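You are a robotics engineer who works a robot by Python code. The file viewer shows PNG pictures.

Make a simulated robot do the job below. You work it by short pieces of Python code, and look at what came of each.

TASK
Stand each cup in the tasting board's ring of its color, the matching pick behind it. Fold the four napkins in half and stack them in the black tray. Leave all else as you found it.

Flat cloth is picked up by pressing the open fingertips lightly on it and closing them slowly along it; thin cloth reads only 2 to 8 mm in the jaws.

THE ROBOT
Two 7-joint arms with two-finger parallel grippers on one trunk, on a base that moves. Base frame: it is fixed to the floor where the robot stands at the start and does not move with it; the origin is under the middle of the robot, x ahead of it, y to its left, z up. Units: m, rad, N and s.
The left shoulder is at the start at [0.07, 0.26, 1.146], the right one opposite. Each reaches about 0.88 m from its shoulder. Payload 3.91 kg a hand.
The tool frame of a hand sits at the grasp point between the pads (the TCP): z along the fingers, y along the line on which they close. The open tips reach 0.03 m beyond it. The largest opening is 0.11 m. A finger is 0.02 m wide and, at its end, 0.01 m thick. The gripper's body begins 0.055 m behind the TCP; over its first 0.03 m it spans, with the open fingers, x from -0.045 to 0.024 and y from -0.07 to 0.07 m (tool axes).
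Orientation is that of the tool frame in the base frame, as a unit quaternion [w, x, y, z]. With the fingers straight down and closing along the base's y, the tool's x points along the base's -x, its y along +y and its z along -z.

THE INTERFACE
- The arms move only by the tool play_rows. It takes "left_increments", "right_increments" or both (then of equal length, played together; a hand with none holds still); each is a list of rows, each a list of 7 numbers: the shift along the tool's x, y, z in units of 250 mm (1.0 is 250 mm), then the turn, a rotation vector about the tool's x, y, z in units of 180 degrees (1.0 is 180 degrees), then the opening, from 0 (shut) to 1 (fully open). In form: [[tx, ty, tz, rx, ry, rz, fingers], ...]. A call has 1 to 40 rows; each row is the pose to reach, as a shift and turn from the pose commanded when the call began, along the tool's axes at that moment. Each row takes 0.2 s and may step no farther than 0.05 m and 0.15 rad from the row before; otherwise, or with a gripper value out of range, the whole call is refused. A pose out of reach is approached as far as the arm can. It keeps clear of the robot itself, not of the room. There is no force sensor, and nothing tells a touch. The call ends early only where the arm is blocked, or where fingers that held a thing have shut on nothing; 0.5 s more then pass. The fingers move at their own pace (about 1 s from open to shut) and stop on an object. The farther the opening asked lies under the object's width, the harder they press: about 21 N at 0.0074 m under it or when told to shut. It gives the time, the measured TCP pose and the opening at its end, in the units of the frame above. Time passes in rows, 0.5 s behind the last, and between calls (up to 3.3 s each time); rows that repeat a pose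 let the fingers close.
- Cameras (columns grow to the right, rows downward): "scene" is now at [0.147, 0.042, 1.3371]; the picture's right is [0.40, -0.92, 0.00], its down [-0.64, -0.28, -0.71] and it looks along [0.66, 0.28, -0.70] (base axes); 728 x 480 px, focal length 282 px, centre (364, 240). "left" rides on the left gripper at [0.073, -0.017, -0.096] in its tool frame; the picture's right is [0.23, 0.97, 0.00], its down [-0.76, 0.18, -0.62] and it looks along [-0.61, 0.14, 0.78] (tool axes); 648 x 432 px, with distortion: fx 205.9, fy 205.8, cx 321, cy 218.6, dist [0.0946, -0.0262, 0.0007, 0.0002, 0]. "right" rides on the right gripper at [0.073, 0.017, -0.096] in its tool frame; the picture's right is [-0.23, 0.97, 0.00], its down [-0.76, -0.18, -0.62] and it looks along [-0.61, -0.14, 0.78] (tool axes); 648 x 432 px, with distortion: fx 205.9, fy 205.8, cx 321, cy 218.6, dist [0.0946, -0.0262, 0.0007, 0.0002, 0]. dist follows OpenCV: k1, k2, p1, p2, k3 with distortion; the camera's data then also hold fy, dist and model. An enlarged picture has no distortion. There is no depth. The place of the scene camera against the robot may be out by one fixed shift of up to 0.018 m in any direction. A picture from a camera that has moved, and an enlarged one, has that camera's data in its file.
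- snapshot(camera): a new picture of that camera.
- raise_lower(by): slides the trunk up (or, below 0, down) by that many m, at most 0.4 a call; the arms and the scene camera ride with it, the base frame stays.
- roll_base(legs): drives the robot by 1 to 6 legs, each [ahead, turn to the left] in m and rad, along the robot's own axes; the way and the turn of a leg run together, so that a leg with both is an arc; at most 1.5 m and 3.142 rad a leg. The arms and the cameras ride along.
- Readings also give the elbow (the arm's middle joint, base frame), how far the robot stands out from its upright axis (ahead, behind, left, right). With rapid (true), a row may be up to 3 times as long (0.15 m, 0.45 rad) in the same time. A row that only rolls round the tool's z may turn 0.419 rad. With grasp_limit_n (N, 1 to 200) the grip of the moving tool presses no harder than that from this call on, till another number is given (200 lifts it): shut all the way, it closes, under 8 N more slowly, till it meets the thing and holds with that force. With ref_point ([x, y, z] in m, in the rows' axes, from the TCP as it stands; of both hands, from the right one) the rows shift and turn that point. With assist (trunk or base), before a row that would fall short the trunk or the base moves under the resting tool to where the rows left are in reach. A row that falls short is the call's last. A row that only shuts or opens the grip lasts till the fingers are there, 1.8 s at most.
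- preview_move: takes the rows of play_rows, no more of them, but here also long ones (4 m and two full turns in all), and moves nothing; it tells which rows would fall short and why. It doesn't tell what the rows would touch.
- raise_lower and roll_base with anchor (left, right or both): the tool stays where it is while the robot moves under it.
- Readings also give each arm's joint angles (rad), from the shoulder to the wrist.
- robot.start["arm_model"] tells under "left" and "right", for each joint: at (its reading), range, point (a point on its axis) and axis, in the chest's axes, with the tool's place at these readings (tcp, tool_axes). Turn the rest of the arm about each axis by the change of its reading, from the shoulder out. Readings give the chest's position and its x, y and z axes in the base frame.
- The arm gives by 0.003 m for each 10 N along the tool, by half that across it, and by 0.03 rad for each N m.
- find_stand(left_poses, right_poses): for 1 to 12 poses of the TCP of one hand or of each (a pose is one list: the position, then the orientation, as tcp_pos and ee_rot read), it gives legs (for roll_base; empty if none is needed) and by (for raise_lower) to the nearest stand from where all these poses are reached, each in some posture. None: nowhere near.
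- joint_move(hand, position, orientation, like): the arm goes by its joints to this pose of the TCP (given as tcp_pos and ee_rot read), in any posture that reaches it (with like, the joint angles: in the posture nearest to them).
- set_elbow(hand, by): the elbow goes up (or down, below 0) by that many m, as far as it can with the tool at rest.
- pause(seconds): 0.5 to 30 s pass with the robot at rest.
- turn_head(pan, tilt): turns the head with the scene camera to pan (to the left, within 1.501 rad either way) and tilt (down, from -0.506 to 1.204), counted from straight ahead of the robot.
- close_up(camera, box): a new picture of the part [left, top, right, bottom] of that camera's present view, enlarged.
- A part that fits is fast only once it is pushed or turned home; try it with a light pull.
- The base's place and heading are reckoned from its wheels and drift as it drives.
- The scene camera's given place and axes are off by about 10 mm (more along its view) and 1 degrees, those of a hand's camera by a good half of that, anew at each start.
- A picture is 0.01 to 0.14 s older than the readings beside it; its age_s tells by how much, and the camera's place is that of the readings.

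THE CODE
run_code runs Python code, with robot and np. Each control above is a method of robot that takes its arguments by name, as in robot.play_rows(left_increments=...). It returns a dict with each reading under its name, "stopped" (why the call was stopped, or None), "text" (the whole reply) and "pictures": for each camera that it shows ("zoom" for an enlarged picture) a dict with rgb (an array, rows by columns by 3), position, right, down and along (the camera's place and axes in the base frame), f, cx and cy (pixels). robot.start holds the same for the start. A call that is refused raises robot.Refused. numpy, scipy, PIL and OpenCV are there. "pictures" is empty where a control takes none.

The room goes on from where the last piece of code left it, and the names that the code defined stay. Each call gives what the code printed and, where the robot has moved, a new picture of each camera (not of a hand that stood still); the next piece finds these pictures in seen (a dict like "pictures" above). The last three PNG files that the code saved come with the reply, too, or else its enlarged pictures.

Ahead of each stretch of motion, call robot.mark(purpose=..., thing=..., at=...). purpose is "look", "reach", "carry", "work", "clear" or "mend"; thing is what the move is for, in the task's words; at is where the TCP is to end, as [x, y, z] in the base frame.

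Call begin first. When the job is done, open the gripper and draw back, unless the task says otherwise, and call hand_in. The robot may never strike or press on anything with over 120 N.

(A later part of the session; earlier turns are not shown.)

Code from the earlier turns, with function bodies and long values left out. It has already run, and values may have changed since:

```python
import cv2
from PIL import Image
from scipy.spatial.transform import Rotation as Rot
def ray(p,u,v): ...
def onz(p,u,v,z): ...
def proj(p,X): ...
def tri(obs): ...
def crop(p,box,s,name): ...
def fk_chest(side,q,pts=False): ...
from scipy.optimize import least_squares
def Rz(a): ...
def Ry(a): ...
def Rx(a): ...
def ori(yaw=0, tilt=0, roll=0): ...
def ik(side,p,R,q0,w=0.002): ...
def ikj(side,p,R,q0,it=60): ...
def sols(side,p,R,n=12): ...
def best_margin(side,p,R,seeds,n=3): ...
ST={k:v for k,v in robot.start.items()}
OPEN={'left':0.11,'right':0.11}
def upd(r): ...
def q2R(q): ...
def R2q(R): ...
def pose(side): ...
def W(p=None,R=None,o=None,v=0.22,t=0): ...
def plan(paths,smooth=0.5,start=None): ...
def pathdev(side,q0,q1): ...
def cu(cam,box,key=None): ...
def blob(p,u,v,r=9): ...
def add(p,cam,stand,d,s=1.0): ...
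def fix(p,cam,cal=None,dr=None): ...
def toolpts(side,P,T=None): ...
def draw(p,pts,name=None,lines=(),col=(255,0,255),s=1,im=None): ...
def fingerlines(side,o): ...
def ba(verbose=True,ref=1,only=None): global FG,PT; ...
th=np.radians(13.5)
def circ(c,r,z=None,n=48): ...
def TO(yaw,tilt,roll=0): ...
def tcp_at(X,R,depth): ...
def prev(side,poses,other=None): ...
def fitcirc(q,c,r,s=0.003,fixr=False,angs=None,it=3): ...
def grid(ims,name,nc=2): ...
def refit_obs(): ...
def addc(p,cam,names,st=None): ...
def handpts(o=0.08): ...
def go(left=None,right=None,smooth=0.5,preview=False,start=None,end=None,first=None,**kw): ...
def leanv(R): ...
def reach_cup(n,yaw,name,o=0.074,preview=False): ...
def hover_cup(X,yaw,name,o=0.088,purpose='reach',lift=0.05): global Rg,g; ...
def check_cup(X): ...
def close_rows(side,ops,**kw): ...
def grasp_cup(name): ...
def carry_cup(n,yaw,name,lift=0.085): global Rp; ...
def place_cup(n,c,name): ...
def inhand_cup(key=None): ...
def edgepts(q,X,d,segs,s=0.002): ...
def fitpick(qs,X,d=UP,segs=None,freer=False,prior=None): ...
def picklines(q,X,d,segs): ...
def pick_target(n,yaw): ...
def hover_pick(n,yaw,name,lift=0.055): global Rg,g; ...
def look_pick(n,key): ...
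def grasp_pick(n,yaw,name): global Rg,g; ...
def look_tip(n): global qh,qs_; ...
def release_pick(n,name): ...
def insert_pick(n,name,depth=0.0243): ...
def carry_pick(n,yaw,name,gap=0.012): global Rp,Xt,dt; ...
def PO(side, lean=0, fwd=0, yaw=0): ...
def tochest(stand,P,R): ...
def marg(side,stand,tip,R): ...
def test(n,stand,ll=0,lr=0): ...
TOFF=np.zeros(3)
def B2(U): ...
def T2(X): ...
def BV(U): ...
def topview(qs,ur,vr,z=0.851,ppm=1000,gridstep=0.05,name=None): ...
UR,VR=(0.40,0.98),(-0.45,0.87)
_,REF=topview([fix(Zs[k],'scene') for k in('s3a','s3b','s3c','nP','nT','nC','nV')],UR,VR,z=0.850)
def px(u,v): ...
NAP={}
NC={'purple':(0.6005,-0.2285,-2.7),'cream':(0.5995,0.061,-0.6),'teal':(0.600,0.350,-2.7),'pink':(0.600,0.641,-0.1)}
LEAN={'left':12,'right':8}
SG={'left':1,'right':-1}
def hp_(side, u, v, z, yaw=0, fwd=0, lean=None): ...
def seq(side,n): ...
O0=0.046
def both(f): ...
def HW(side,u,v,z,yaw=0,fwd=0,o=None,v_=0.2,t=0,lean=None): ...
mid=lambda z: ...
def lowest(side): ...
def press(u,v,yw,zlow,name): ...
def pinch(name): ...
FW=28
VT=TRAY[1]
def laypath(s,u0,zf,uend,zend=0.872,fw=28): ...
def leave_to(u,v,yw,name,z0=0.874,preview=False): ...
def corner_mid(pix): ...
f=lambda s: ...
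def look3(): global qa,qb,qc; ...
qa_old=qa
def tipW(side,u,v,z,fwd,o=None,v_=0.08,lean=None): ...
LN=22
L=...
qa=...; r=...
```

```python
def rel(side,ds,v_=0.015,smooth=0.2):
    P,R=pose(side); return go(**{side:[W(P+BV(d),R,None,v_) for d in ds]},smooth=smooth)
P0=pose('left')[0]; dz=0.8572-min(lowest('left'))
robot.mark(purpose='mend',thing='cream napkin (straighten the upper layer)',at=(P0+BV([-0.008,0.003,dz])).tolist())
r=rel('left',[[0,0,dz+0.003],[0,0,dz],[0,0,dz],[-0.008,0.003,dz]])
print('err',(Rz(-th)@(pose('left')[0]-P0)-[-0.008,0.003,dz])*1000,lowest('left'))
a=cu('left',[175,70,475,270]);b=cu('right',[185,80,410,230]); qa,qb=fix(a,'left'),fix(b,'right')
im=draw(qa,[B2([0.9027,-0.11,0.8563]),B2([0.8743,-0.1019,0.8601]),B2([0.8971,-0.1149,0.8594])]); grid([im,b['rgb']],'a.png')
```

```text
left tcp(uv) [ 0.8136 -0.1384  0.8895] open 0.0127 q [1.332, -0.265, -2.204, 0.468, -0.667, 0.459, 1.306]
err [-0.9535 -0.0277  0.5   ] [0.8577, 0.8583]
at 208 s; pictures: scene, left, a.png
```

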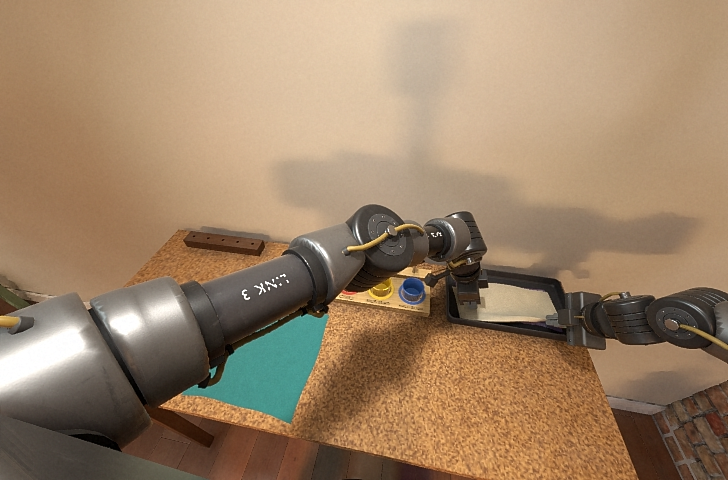

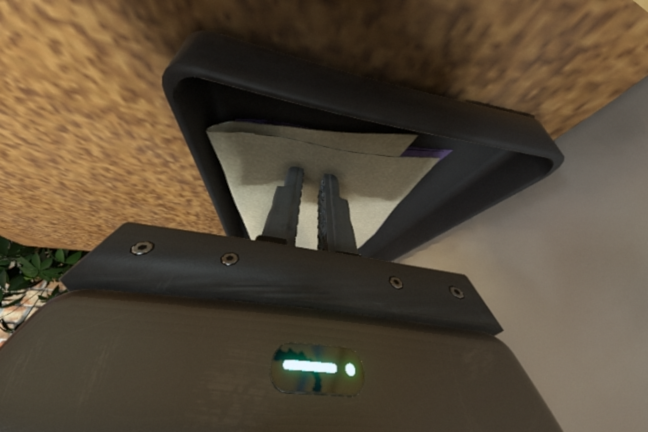

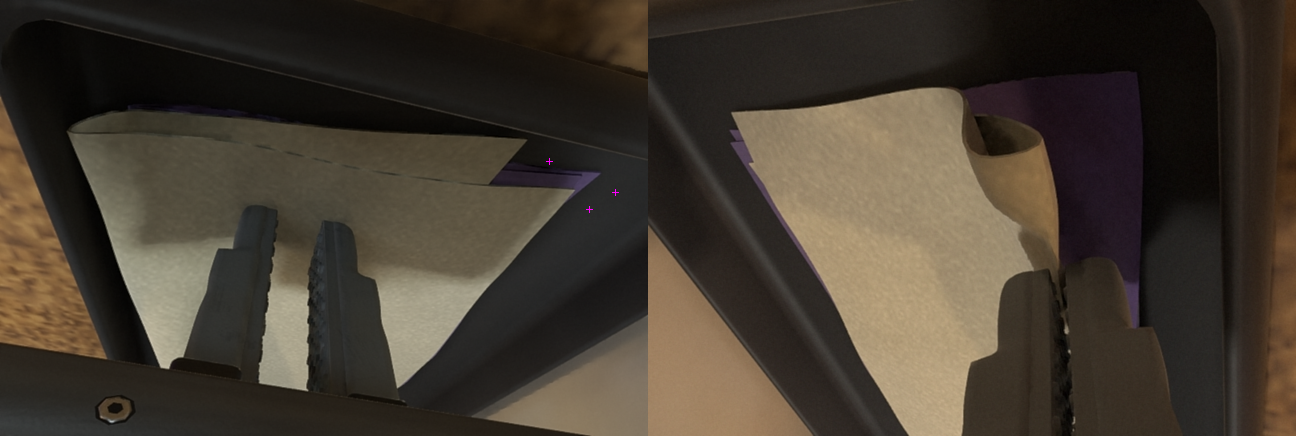

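```python
P0=pose('left')[0]
robot.mark(purpose='mend',thing='napkin stack (slide back)',at=(P0+BV([0.012,-0.004,0])).tolist())
r=rel('left',[[0.012,-0.004,0],[0.012,-0.004,0.0002],[0.012,-0.004,0.012]])
a=cu('left',[175,70,475,270]); qa=fix(a,'left')
im=draw(qa,[B2([0.9027,-0.11,0.8563]),B2([0.8743,-0.1019,0.8601]),B2([0.8971,-0.1149,0.8594])])
robot.mark(purpose='clear',thing='cream napkin',at=hp_('right',0.76,VT,0.93,0,FW)[0].tolist())
close_rows('right',[0.014])
b=cu('right',[185,80,410,230]); grid([im,b['rgb']],'a.png')
```

```text
left tcp(uv) [ 0.8267 -0.142   0.9003] open 0.013 q [1.339, -0.312, -2.363, 0.374, -0.579, 0.604, 1.414]
right open 0.0138
at 211 s; pictures: scene, right, left, a.png
```

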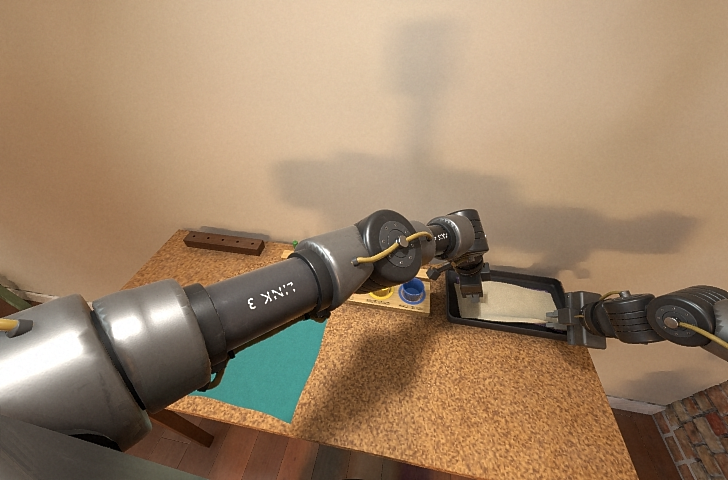

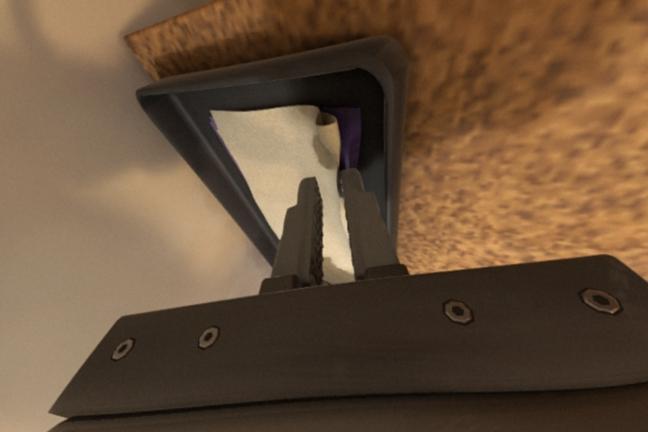

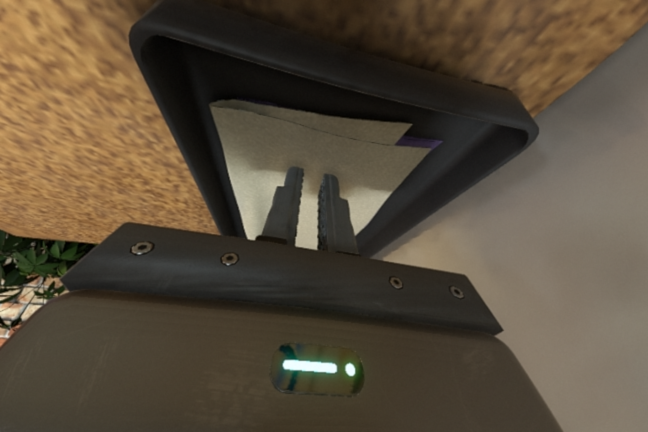

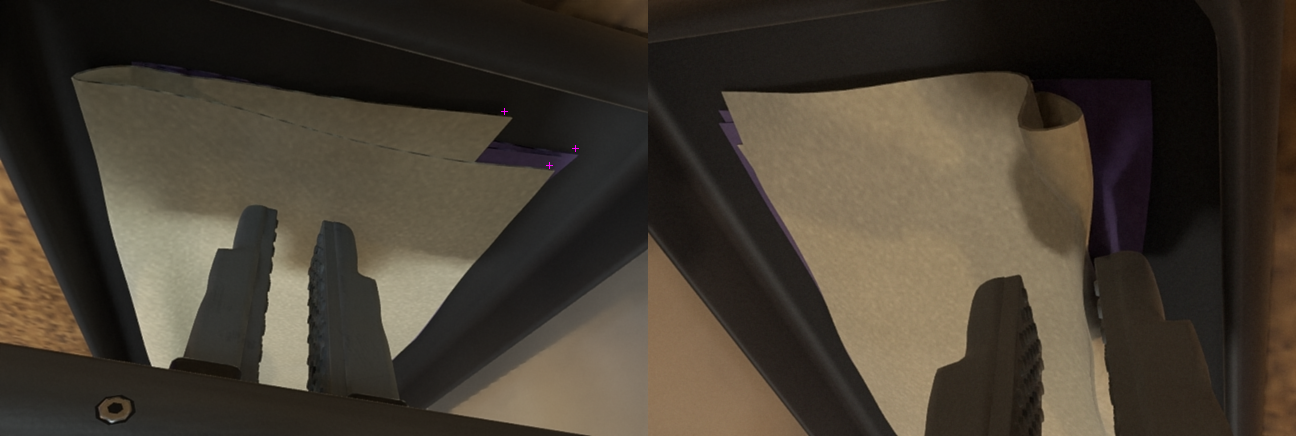

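```python
def test2(n,stand):
    u,v,yw=NC[n]; o=[]
    for s in SG:
        for z,f in((0.853,0),(1.015,0),(1.015,12)):
            p,R=hp_(s,u,v,z,yw,f); o.append(marg(s,stand,T2(p+R[:,2]*0.03),R)[0])
    print(n,stand,o)
for hd in (15,20,25,30): test2('teal',(0.187,0.074,hd,1.326))
for hd,D in ((45,0.17),(50,0.17),(55,0.17),(50,0.22),(55,0.22)): test2('pink',(round(0.187+D*np.cos(np.radians(hd)),3),round(0.074+D*np.sin(np.radians(hd)),3),hd,1.326))
robot.mark(purpose='clear',thing='cream napkin',at=hp_('left',0.745,VT+0.02,0.945,0,20)[0].tolist())
r=go(left=[tipW('left',0.815,-0.15,0.895,8,lean=20),tipW('left',0.755,-0.125,0.945,20,v_=0.11)],right=[HW('right',0.772,VT,0.897,0,FW,v_=0.04),HW('right',0.745,VT+0.015,0.945,0,20,v_=0.11)])
a=cu('left',[235,40,510,223]);b=cu('right',[135,40,410,223]);c=cu('scene',[420,235,620,367]); grid([a['rgb'],b['rgb'],c['rgb']],'a.png')
```

```text
teal (0.187, 0.074, 15, 1.326) [0.52, 0.43, 0.49, 0.29, 0.28, 0.18]
teal (0.187, 0.074, 20, 1.326) [0.52, 0.44, 0.52, 0.37, 0.38, 0.25]
teal (0.187, 0.074, 25, 1.326) [0.51, 0.45, 0.54, 0.42, 0.42, 0.33]
teal (0.187, 0.074, 30, 1.326) [0.5, 0.46, 0.55, 0.43, 0.42, 0.37]
pink (np.float64(0.307), np.float64(0.194), 45, 1.326) [0.42, 0.41, 0.51, 0.32, 0.32, 0.17]
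pink (np.float64(0.296), np.float64(0.204), 50, 1.326) [0.38, 0.39, 0.51, 0.37, 0.31, 0.17]
pink (np.float64(0.285), np.float64(0.213), 55, 1.326) [0.2, 0.3, 0.51, 0.38, 0.25, 0.08]
pink (np.float64(0.328), np.float64(0.243), 50, 1.326) [0.45, 0.44, 0.55, 0.35, 0.13, -1]
pink (np.float64(0.313), np.float64(0.254), 55, 1.326) [0.35, 0.43, 0.55, 0.36, 0.06, -1]
left tcp(uv) [ 0.7453 -0.1186  0.9727] open 0.013 q [1.623, -0.145, -2.098, 1.333, -0.913, -0.206, 1.714]
right tcp(uv) [ 0.7342 -0.3142  0.9728] open 0.0138 q [1.497, 0.644, -1.836, 1.522, -0.885, -0.133, 0.574]
at 213 s; pictures: scene, right, left, a.png
```

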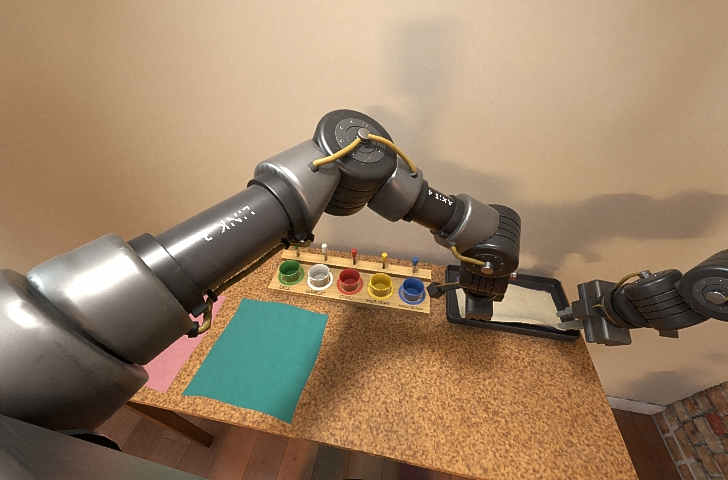

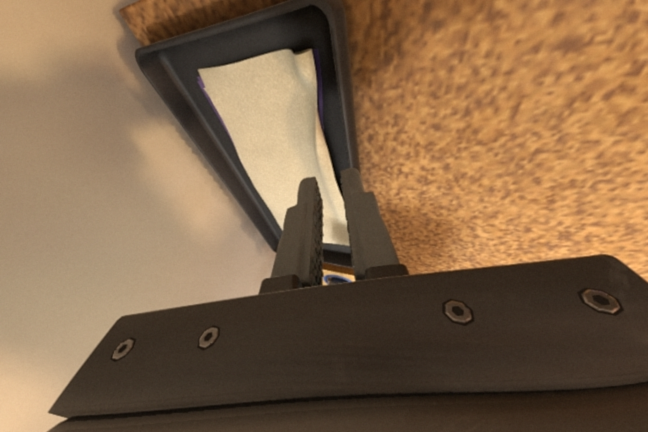

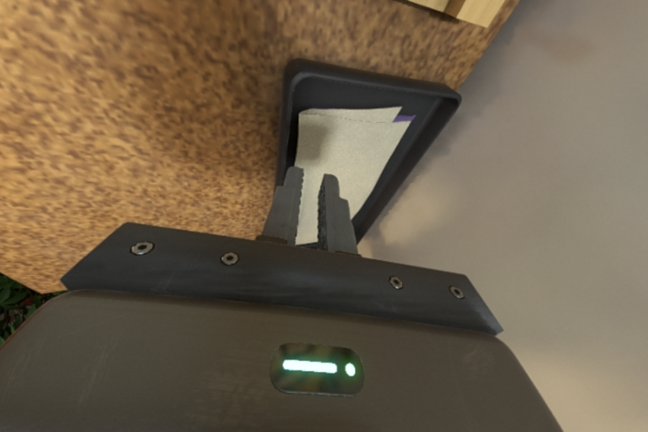

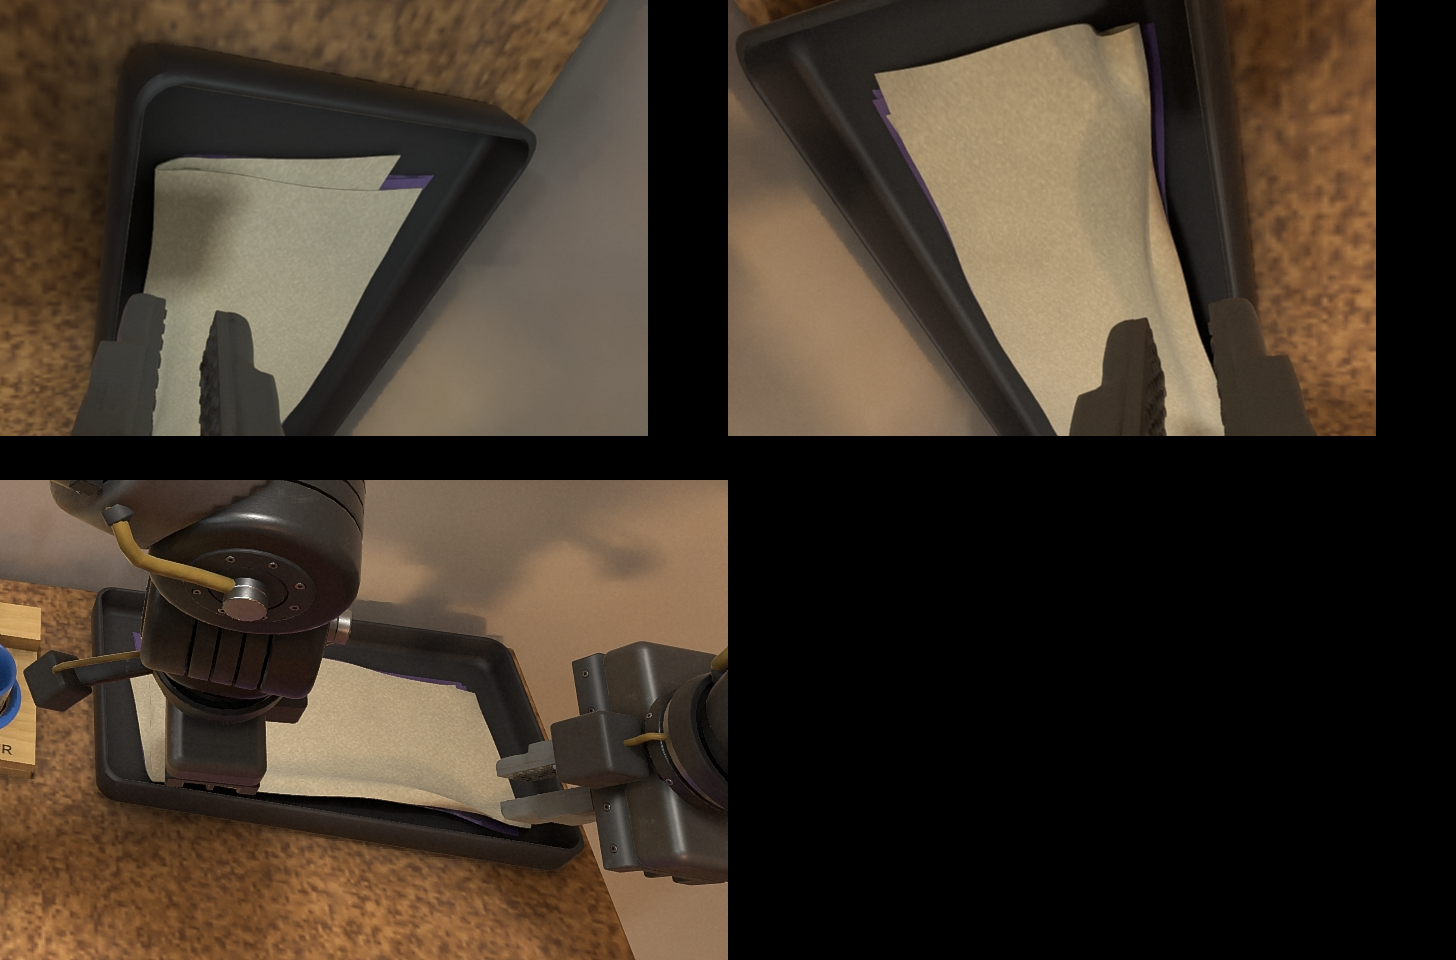

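```python
def base_c(): c=np.array(ST['chest position']); return np.array([c[0],c[1],0])
def rot_about_base(pR,ang,shift=np.zeros(3)):
    p,R=pR; c=base_c(); M=Rz(ang); return M@(p-shift-c)+c,M@R
TURN=0.65; u,v,yw=NC['teal']
tg={s:rot_about_base(hp_(s,u,v,0.935,yw),-TURN) for s in SG}
print({s:T2(tg[s][0]) for s in SG})
r=go(**both(lambda s:[W(*tg[s],o=O0,v=0.18)]),smooth=0.7,preview=True)
if 'every row' in r['text']:
    robot.mark(purpose='reach',thing='teal napkin',at=hp_('left',u,v,0.852,yw)[0].tolist())
    r=go(**both(lambda s:[W(*tg[s],o=O0,v=0.18)]),smooth=0.7)
    r=upd(robot.roll_base(legs=[[0,TURN]])); print(r['text'])
```

```text
{'left': array([0.7449, 0.1175, 0.9643]), 'right': array([ 0.6227, -0.0285,  0.9647])}
12 rows: every row is in reach
left tcp(uv) [0.745  0.1182 0.9636] open 0.046 q [1.677, 0.41, -2.18, 1.606, -0.852, 0.232, 0.757]
right tcp(uv) [ 0.6236 -0.0281  0.9663] open 0.0458 q [1.492, 0.061, -1.824, 1.744, -1.211, -0.192, 2.119]
t: 218.0
left_tcp_pos: [0.4841, 0.5748, 0.9638]
left_ee_rot: [0.083, 0.633, 0.767, -0.064]
left_opening: 0.046
left_joint angles: [1.677, 0.41, -2.178, 1.606, -0.853, 0.23, 0.757]
left_elbow: [0.273, 0.682, 1.348]
right_tcp_pos: [0.5205, 0.3887, 0.9667]
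right_ee_rot: [-0.043, 0.768, -0.636, -0.054]
right_opening: 0.0458
right_joint angles: [1.492, 0.061, -1.822, 1.744, -1.211, -0.192, 2.117]
right_elbow: [0.674, 0.182, 1.29]
trunk travel left (down, up): [-0.837, 0.103]
robot x, y, heading: [0.1642, 0.1121, 0.645]
stands out: [0.6, 0.28, 0.47, 0.33]
chest position: [0.1653, 0.1146, 1.3274]
chest axes: [[0.7992, 0.6011, -0.0003], [-0.6011, 0.7992, 0.0009], [0.0008, -0.0006, 1.0]]
head pan, tilt: [0.407, 0.775]
at 218 s; pictures: scene, right, left
```

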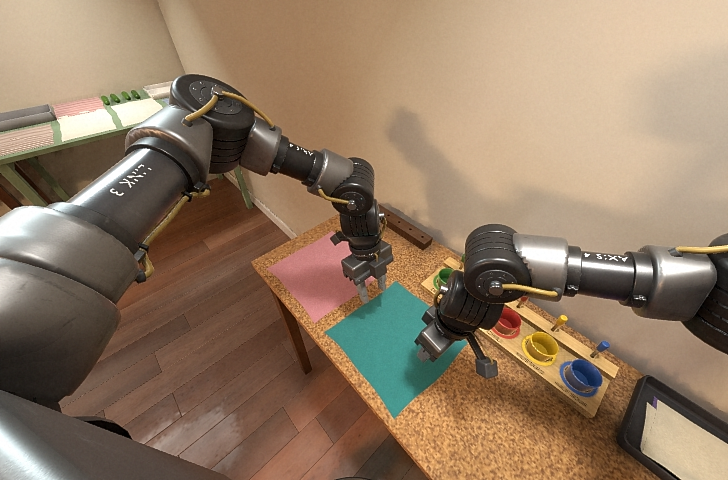

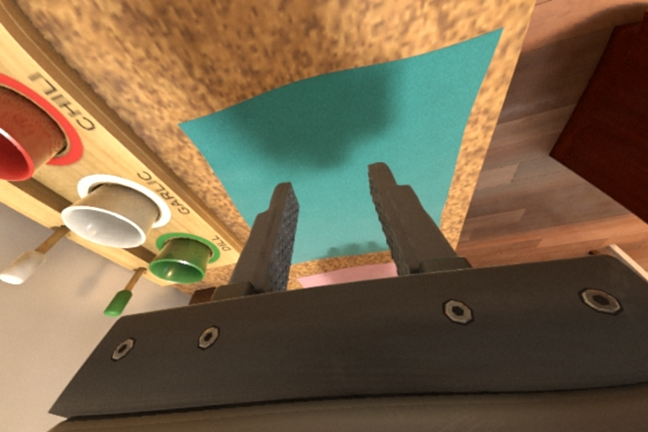

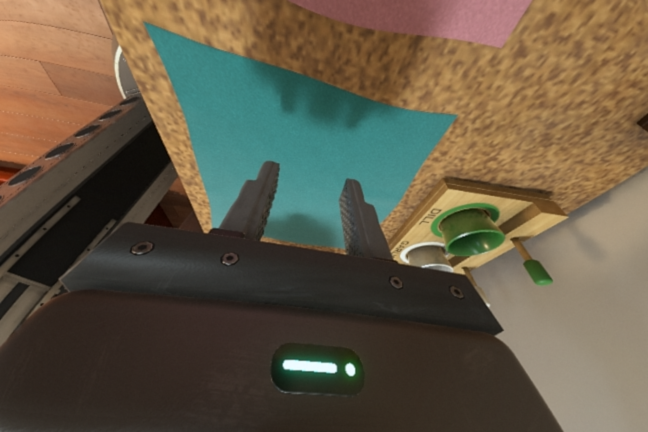

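```python
def hp_f(im):
    g=cv2.cvtColor(im,cv2.COLOR_RGB2GRAY).astype(np.float32); g=np.log(g+8); return cv2.GaussianBlur(g,(0,0),1.2)-cv2.GaussianBlur(g,(0,0),6)
REFH=hp_f(REF)
PATCH=[(0.742,v_) for v_ in np.arange(-0.36,0.8,0.035)]+[(u_,v_) for v_ in(-0.385,-0.082,0.205,0.499,0.795) for u_ in np.arange(0.49,0.73,0.035)]+[(u_,v_) for v_ in(-0.058,0.46) for u_ in(0.78,0.81,0.84,0.87)]+[(0.461,v_) for v_ in np.arange(-0.1,0.8,0.04)]
def register(qs,apply=True):
    global th,TOFF
    A=[];Bq=[]
    for q in qs:
        cur=hp_f(topview([q],UR,VR,z=0.850,gridstep=0)[1])
        for u_,v_ in PATCH:
            x,y=px(u_,v_); hx,hy=(17,9) if u_ in(0.742,0.461) else (11,17); S_=16
            if REF[y-hy:y+hy+1,x-hx:x+hx+1].sum(2).min()==0: continue
            m=cv2.matchTemplate(cur[y-hy-S_:y+hy+S_+1,x-hx-S_:x+hx+S_+1],REFH[y-hy:y+hy+1,x-hx:x+hx+1],cv2.TM_CCOEFF_NORMED)
            _,mx,_,(i,j)=cv2.minMaxLoc(m)
            if mx>0.68 and 0<i<2*S_ and 0<j<2*S_:
                di=0.5*(m[j,i-1]-m[j,i+1])/(m[j,i-1]-2*mx+m[j,i+1]); dj=0.5*(m[j-1,i]-m[j+1,i])/(m[j-1,i]-2*mx+m[j+1,i])
                A.append([u_,v_]); Bq.append([u_-(j+dj-S_)/1000,v_-(i+di-S_)/1000])
    A=np.array(A);Bq=np.array(Bq)
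    f=lambda x:((A-A.mean(0))@Rz(x[2])[:2,:2].T+A.mean(0)+x[:2]-Bq).ravel()
    s=least_squares(f,np.r_[np.median(Bq-A,0),0],loss='cauchy',f_scale=0.0008,x_scale=0.001); inl=np.linalg.norm(s.fun.reshape(-1,2),axis=1)<0.0015
    print('register: n',len(A),'inliers',inl.sum(),'shift mm',(s.x[:2]*1000).round(1),'at',A.mean(0).round(2),'turn deg',np.degrees(s.x[2]).round(2),'span v',A[inl,1].min(),A[inl,1].max())
    if apply and inl.sum()>=8:
        t=np.r_[A.mean(0)+s.x[:2]-Rz(s.x[2])[:2,:2]@A.mean(0),0]; TOFF=TOFF+Rz(th)@t; th=th+s.x[2]; globals()['THD']=np.degrees(th)
register([fix(cu('scene',[240,220,480,378]),'scene'),fix(cu('scene',[380,320,640,480]),'scene'),fix(seen['left'],'left'),fix(seen['right'],'right')])
u,v,yw=corner_mid([(144,21),(458,115),(503,27),(179,124)]); print(NAP['teal']['c'])
```

```text
register: n 81 inliers 47 shift mm [5.4 2.9] at [0.64 0.36] turn deg 0.09 span v -0.07999999999999974 0.7950000000000012
[array([0.472 , 0.4806]), array([0.7233, 0.4686]), array([0.4608, 0.2301]), array([0.7108, 0.2195])] centre [0.5917 0.3497] yaw -2.72
{'FL': array([0.727, 0.47 ]), 'FR': array([0.719, 0.224]), 'NL': array([0.477, 0.482]), 'NR': array([0.468, 0.234])}
at 218 s; pictures: 340_zoom.png, 341_zoom.png
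```

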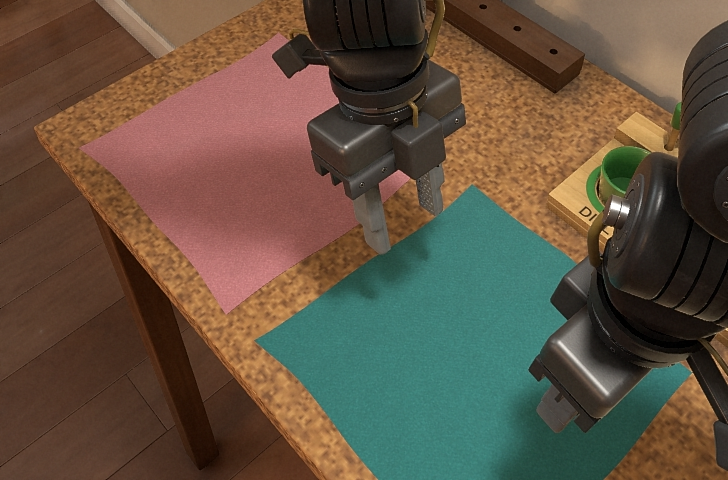

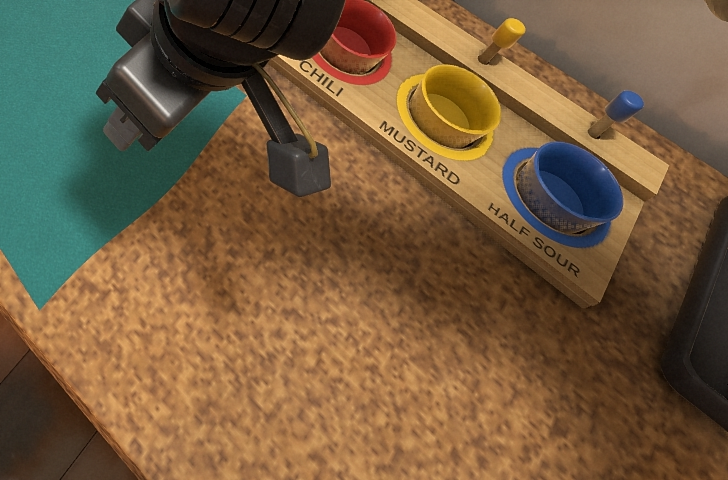

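```python
zl=fix(cu('left',[80,0,560,320]),'left');zr=fix(cu('right',[90,0,570,320]),'right');zs=fix(cu('scene',[240,220,600,460]),'scene')
for nm,q in (('left',zl),('right',zr),('scene',zs)):
    print(nm); register([q],apply=False)
grid([topview([q],(0.44,0.80),(0.16,0.54),ppm=1200)[0] for q in(zl,zr,zs)],'a.png',3)
```

```text
left
register: n 15 inliers 13 shift mm [-4.8 -1.3] at [0.63 0.42] turn deg -0.05 span v 0.3050000000000006 0.5150000000000008
right
register: n 18 inliers 18 shift mm [-6.9 -3.5] at [0.64 0.33] turn deg -0.03 span v 0.2000000000000005 0.499
scene
register: n 40 inliers 40 shift mm [0.1 0.6] at [0.6  0.41] turn deg 0.0 span v -0.009999999999999676 0.795
at 218 s; pictures: a.png
```

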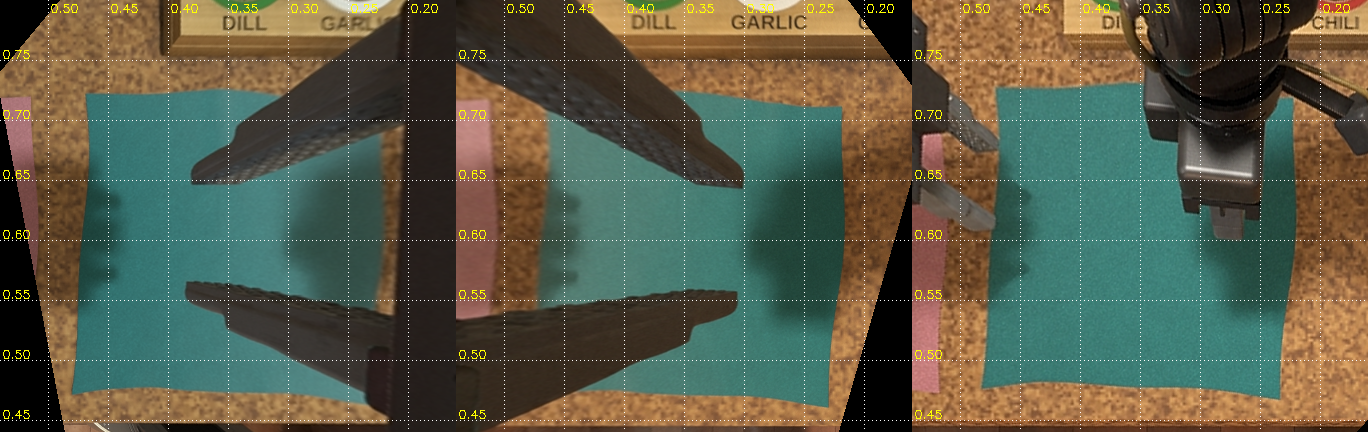

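```python
register([zl,zr])
u,v,yw=corner_mid([(144,21),(458,115),(503,27),(179,124)]); u+=0.0015; NC['teal']=(u,v,yw)
LEAN={'left':5,'right':5}
def press(u,v,yw,zlow,name,pre=None):
    zz={s:zlow+0.01*np.sin(np.radians(LEAN[s])) for s in SG}
    robot.mark(purpose='reach',thing=name,at=hp_('left',u,v,zz['left'],yw)[0].tolist())
    r=go(**both(lambda s:([HW(s,u,v,pre,yw,v_=0.1)] if pre else [])+[HW(s,u,v,zz[s]+0.008,yw,v_=0.05),HW(s,u,v,zz[s],yw,v_=0.02)]),smooth=0.4)
    for s in SG:
        p,R=hp_(s,u,v,zz[s],yw); print(s,'err',(Rz(-th)@(pose(s)[0]-p)*1000).round(1),Rot.from_matrix(pose(s)[1]@R.T).as_rotvec().round(3),'tips z',lowest(s))
    return r
r=press(u,v,yw,0.8488,'teal napkin',pre=0.885)
```

```text
register: n 33 inliers 15 shift mm [-5.8 -2.6] at [0.64 0.37] turn deg -0.36 span v 0.2000000000000005 0.5150000000000008
[array([0.4771, 0.4822]), array([0.7284, 0.4718]), array([0.4674, 0.2316]), array([0.7175, 0.2226])] centre [0.5976 0.352 ] yaw -2.36
left tcp(uv) [0.6024 0.4449 0.8818] open 0.046 q [1.506, 0.323, -2.185, 1.475, -0.871, 0.065, 0.717]
right tcp(uv) [0.5951 0.2595 0.8817] open 0.0458 q [1.34, 0.0, -1.918, 1.531, -1.129, -0.253, 1.97]
left err [-0.5  0.3  2.2] [-0.005 -0.002 -0.001] tips z [0.851, 0.851]
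right err [-0.1 -0.   2.1] [ 0.005  0.002 -0.002] tips z [0.8509, 0.8509]
at 220 s; pictures: scene, right, left
```

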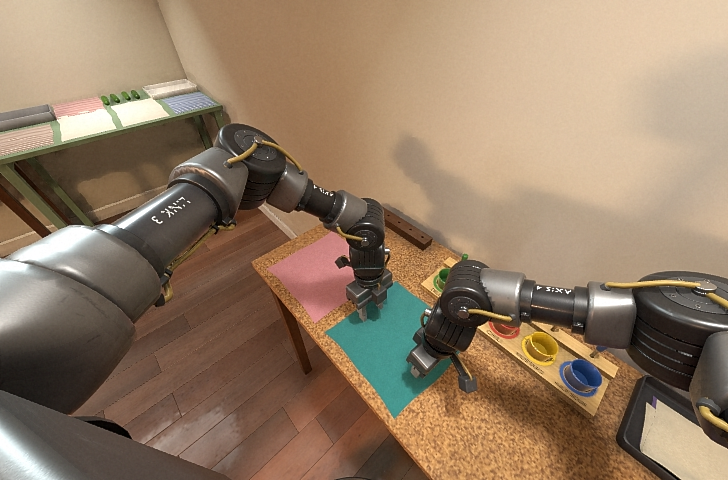

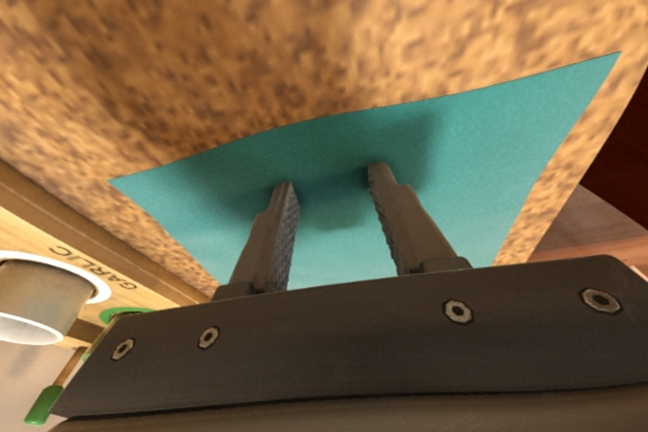

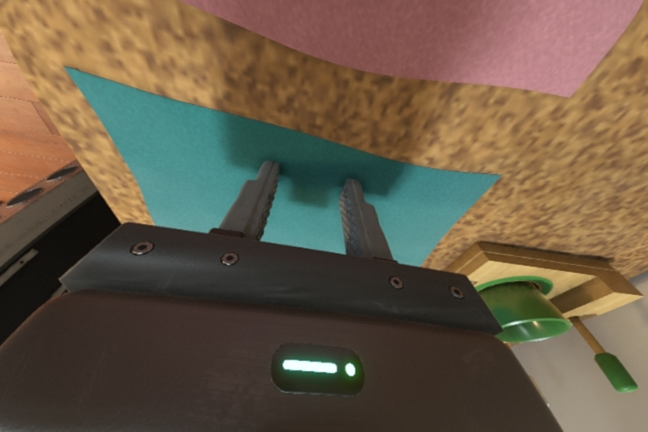

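```python
corner_mid([(64,66),(501,176),(621,51),(108,180)])
r=pinch('teal napkin')
```

```text
[array([0.4765, 0.4819]), array([0.7284, 0.4712]), array([0.4674, 0.2315]), array([0.7179, 0.2219])] centre [0.5975 0.3516] yaw -2.25
left open 0.0018
right open 0.006
left [0.6023 0.4443 0.8818] [0.851, 0.851]
right [0.5944 0.2604 0.8817] [0.8509, 0.8509]
at 229 s; pictures: scene, right, left, a.png
```

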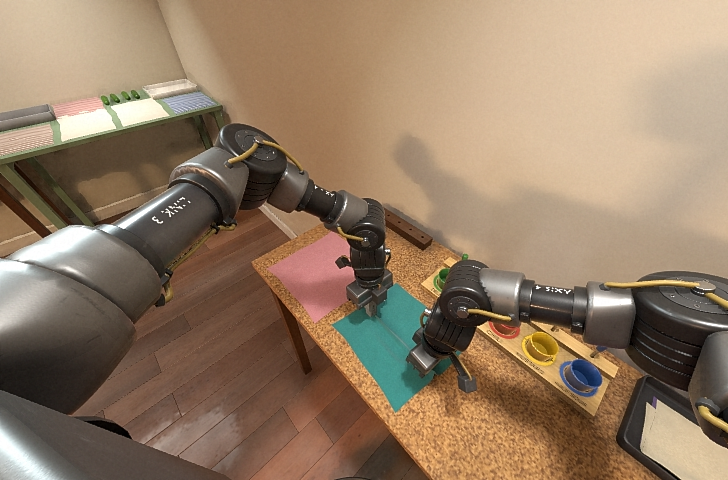

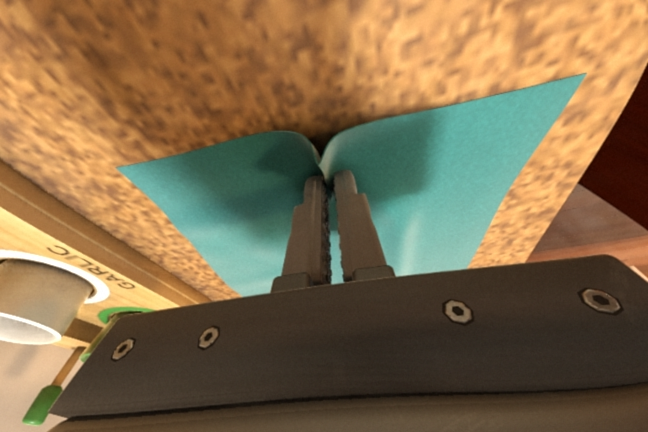

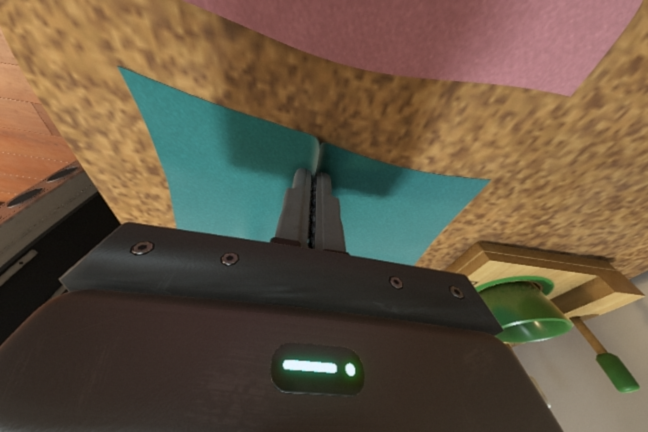

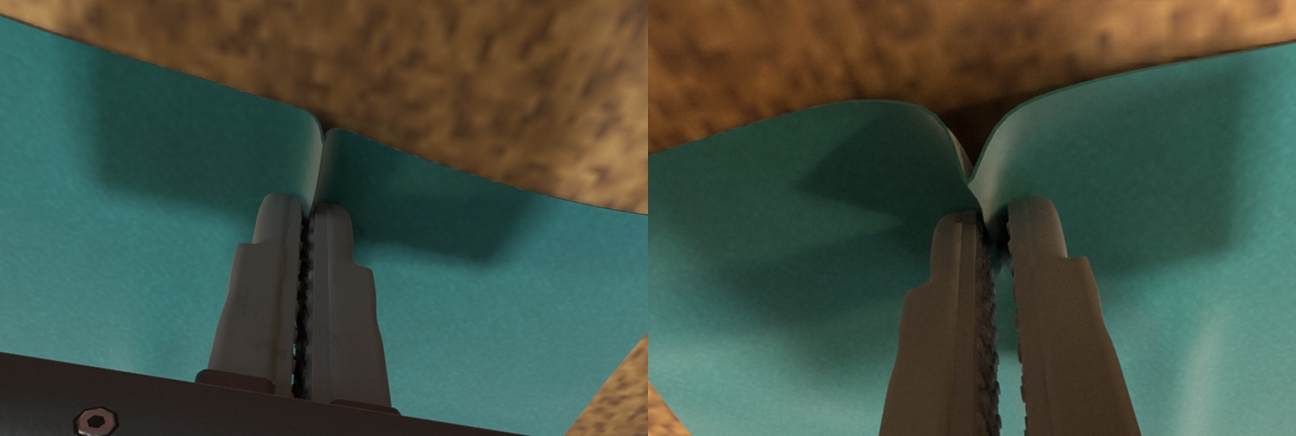

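```python
corner_mid([(118,66),(490,180),(587,72),(117,167)])
for s in SG: P,R=pose(s); print(s,T2(P+R[:,2]*0.03))
p=cu('scene',[300,270,510,420]); a=cu('left',[275,120,365,180]); b=cu('right',[275,120,380,200]); grid([p['rgb'],topview([fix(p,'scene')],(0.45,0.76),(0.19,0.52),ppm=1550)[0],a['rgb'],b['rgb']],'a.png')
```

```text
[array([0.5016, 0.487 ]), array([0.7239, 0.4667]), array([0.4768, 0.2373]), array([0.7048, 0.2174])] centre [0.6018 0.3521] yaw -5.03
left [0.6022 0.4416 0.8519]
right [0.5945 0.2632 0.8518]
at 229 s; pictures: a.png
```

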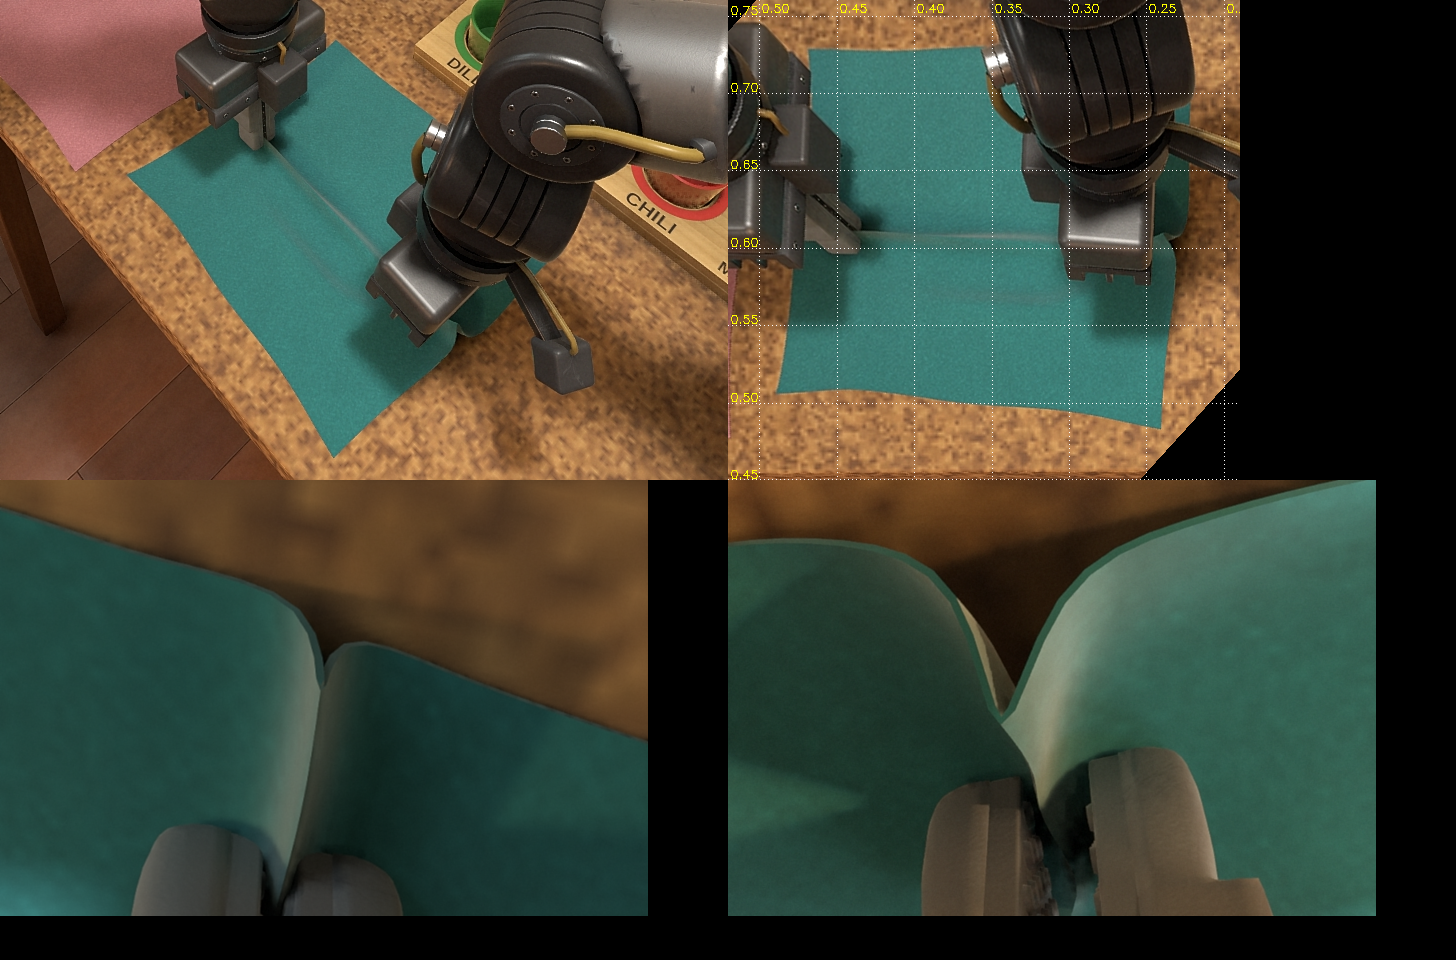

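```python
robot.mark(purpose='mend',thing='teal napkin (pinch anew on its middle line)',at=list(ST['left_tcp_pos']))
close_rows('left',[0.008,0.015,0.022,0.029,0.036])
a=cu('left',[190,90,450,263]); Image.fromarray(a['rgb']).save('a.png')
```

```text
left open 0.0348
at 231 s; pictures: scene, left, a.png
```

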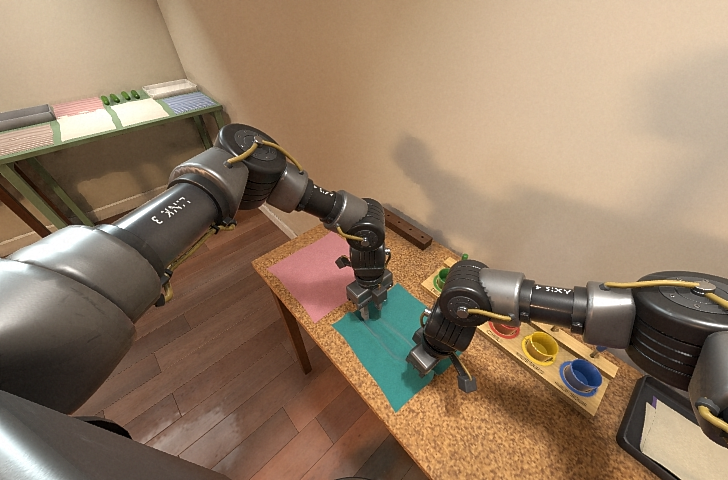

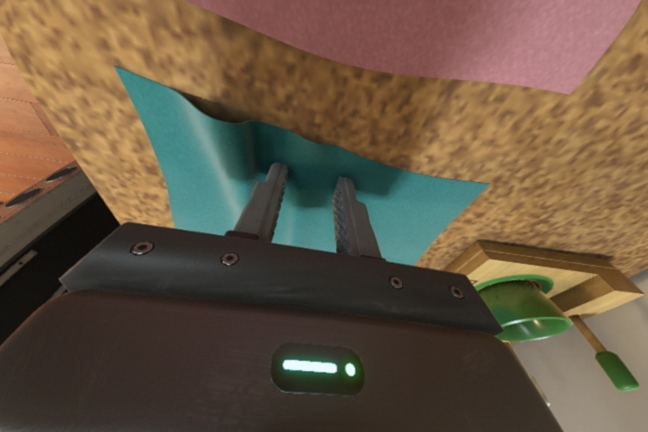

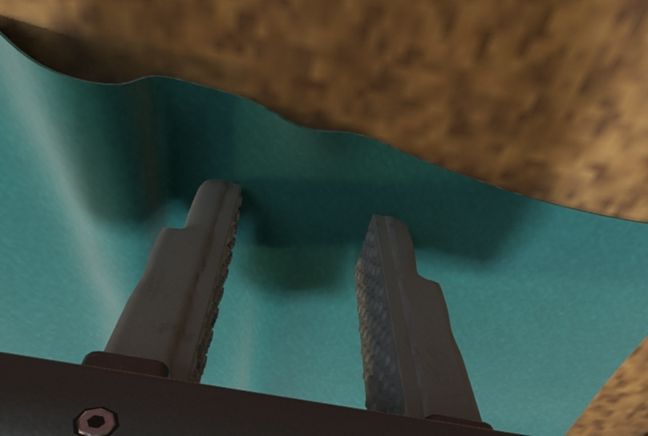

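```python
def nudge(side,dz=0,tilt=0,du=0,ops=None):
    # tilt>0 (degrees) loads the far finger; turn about the fingertips; relative to the commanded pose
    P,R=pose(side); ax=R[:,0]*SG[side]; M=Rot.from_rotvec(ax*np.radians(tilt)).as_matrix(); tip=P+R[:,2]*0.03
    P2=tip+BV([du,0,dz])-(M@R)[:,2]*0.03
    row=np.r_[R.T@(P2-P)/0.25,Rot.from_matrix(R.T@M@R).as_rotvec()/np.pi].tolist()
    rows=[row+[OPEN[side]/0.11]]*2+[row+[o/0.11] for o in (ops or [])]
    r=upd(robot.play_rows(**{side+'_increments':rows})); OPEN[side]=rows[-1][6]*0.11
    print(side,'open',ST[side+'_opening'],'tips',T2(pose(side)[0]+pose(side)[1][:,2]*0.03),lowest(side),'y axis',(Rz(-th)@pose(side)[1][:,1]).round(4)); return r
print(Rz(-th)@pose('left')[1][:,0],Rz(-th)@pose('left')[1][:,1],Rz(-th)@pose('right')[1][:,0])
ql=fix(seen['left'],'left'); print([T2(onz(ql,*p_,0.8505)) for p_ in[(114,66),(490,184)]])
r=nudge('left',dz=-0.001,tilt=0.35,ops=[0.030,0.025,0.020])
a=cu('left',[90,40,520,300]); Image.fromarray(a['rgb']).save('a.png')
```

```text
[ 0.0436  0.9949 -0.0911] [ 0.999  -0.0435  0.0028] [-0.0435 -0.9948 -0.0924]
[array([0.5009, 0.4863, 0.8505]), array([0.7275, 0.4628, 0.8505])]
left open 0.02 tips [0.6034 0.4415 0.8519] [0.851, 0.851] y axis [ 0.999  -0.0452 -0.0012]
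at 233 s; pictures: scene, left, a.png
```

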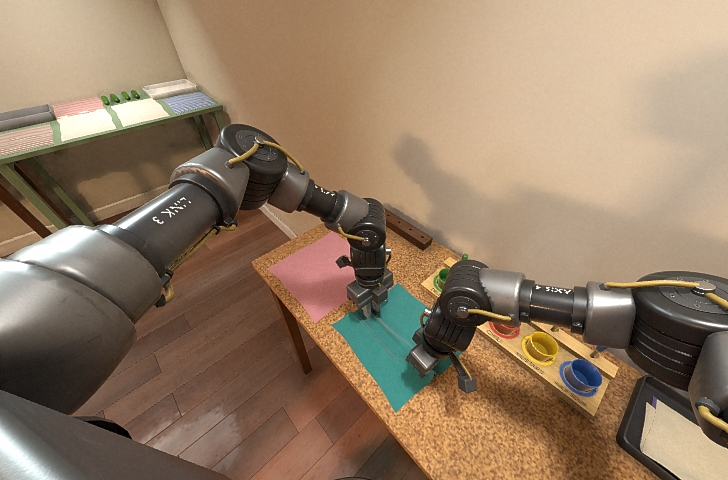

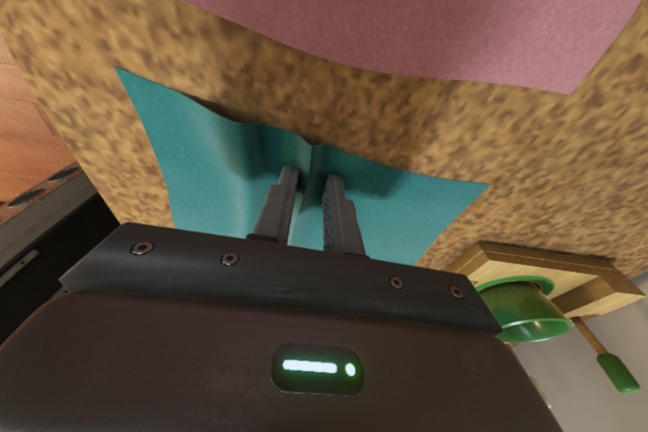

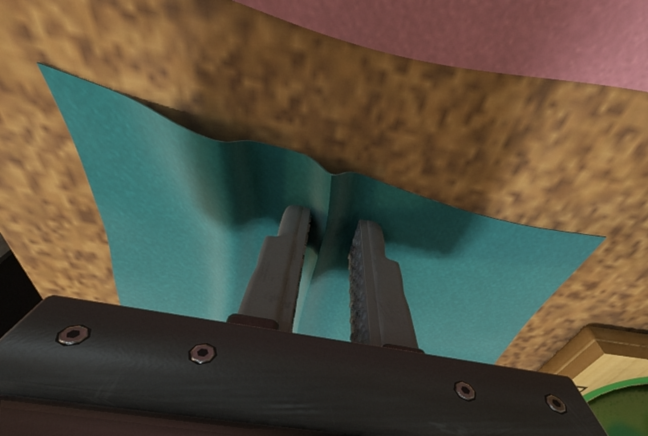

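```python
close_rows('left',[0.027,0.034,0.041,0.047])
P,R=pose('left'); ax=R[:,1]; ang=np.arcsin(R[2,0]); M=Rot.from_rotvec(ax*ang).as_matrix()
if abs((M@R)[2,0])>0.01: M=M.T
piv=P+R@[0.01,0,0.03]; P2=piv-(M@R)@[0.01,0,0.03]; print((M@R)[:,2])
r=go(left=[W(P2,M@R,t=0.4)],smooth=0.2)
print(lowest('left'),Rz(-th)@pose('left')[1][:,2])
a=cu('left',[60,30,540,320])
close_rows('left',[0.042,0.037,0.032])
b=cu('left',[60,30,540,320]); grid([a['rgb'],b['rgb']],'a.png'); qa,qb=fix(a,'left'),fix(b,'left'); print(lowest('left'))
```

```text
left open 0.0458
[-0.0022 -0.0004 -1.    ]
left tcp(uv) [0.6016 0.4417 0.8812] open 0.0458 q [1.496, 0.283, -2.164, 1.482, -0.956, -0.014, 0.759]
[0.8513, 0.8511] [-0.0048 -0.0036 -1.    ]
left open 0.032
[0.8511, 0.8511]
at 237 s; pictures: scene, right, left, a.png
```

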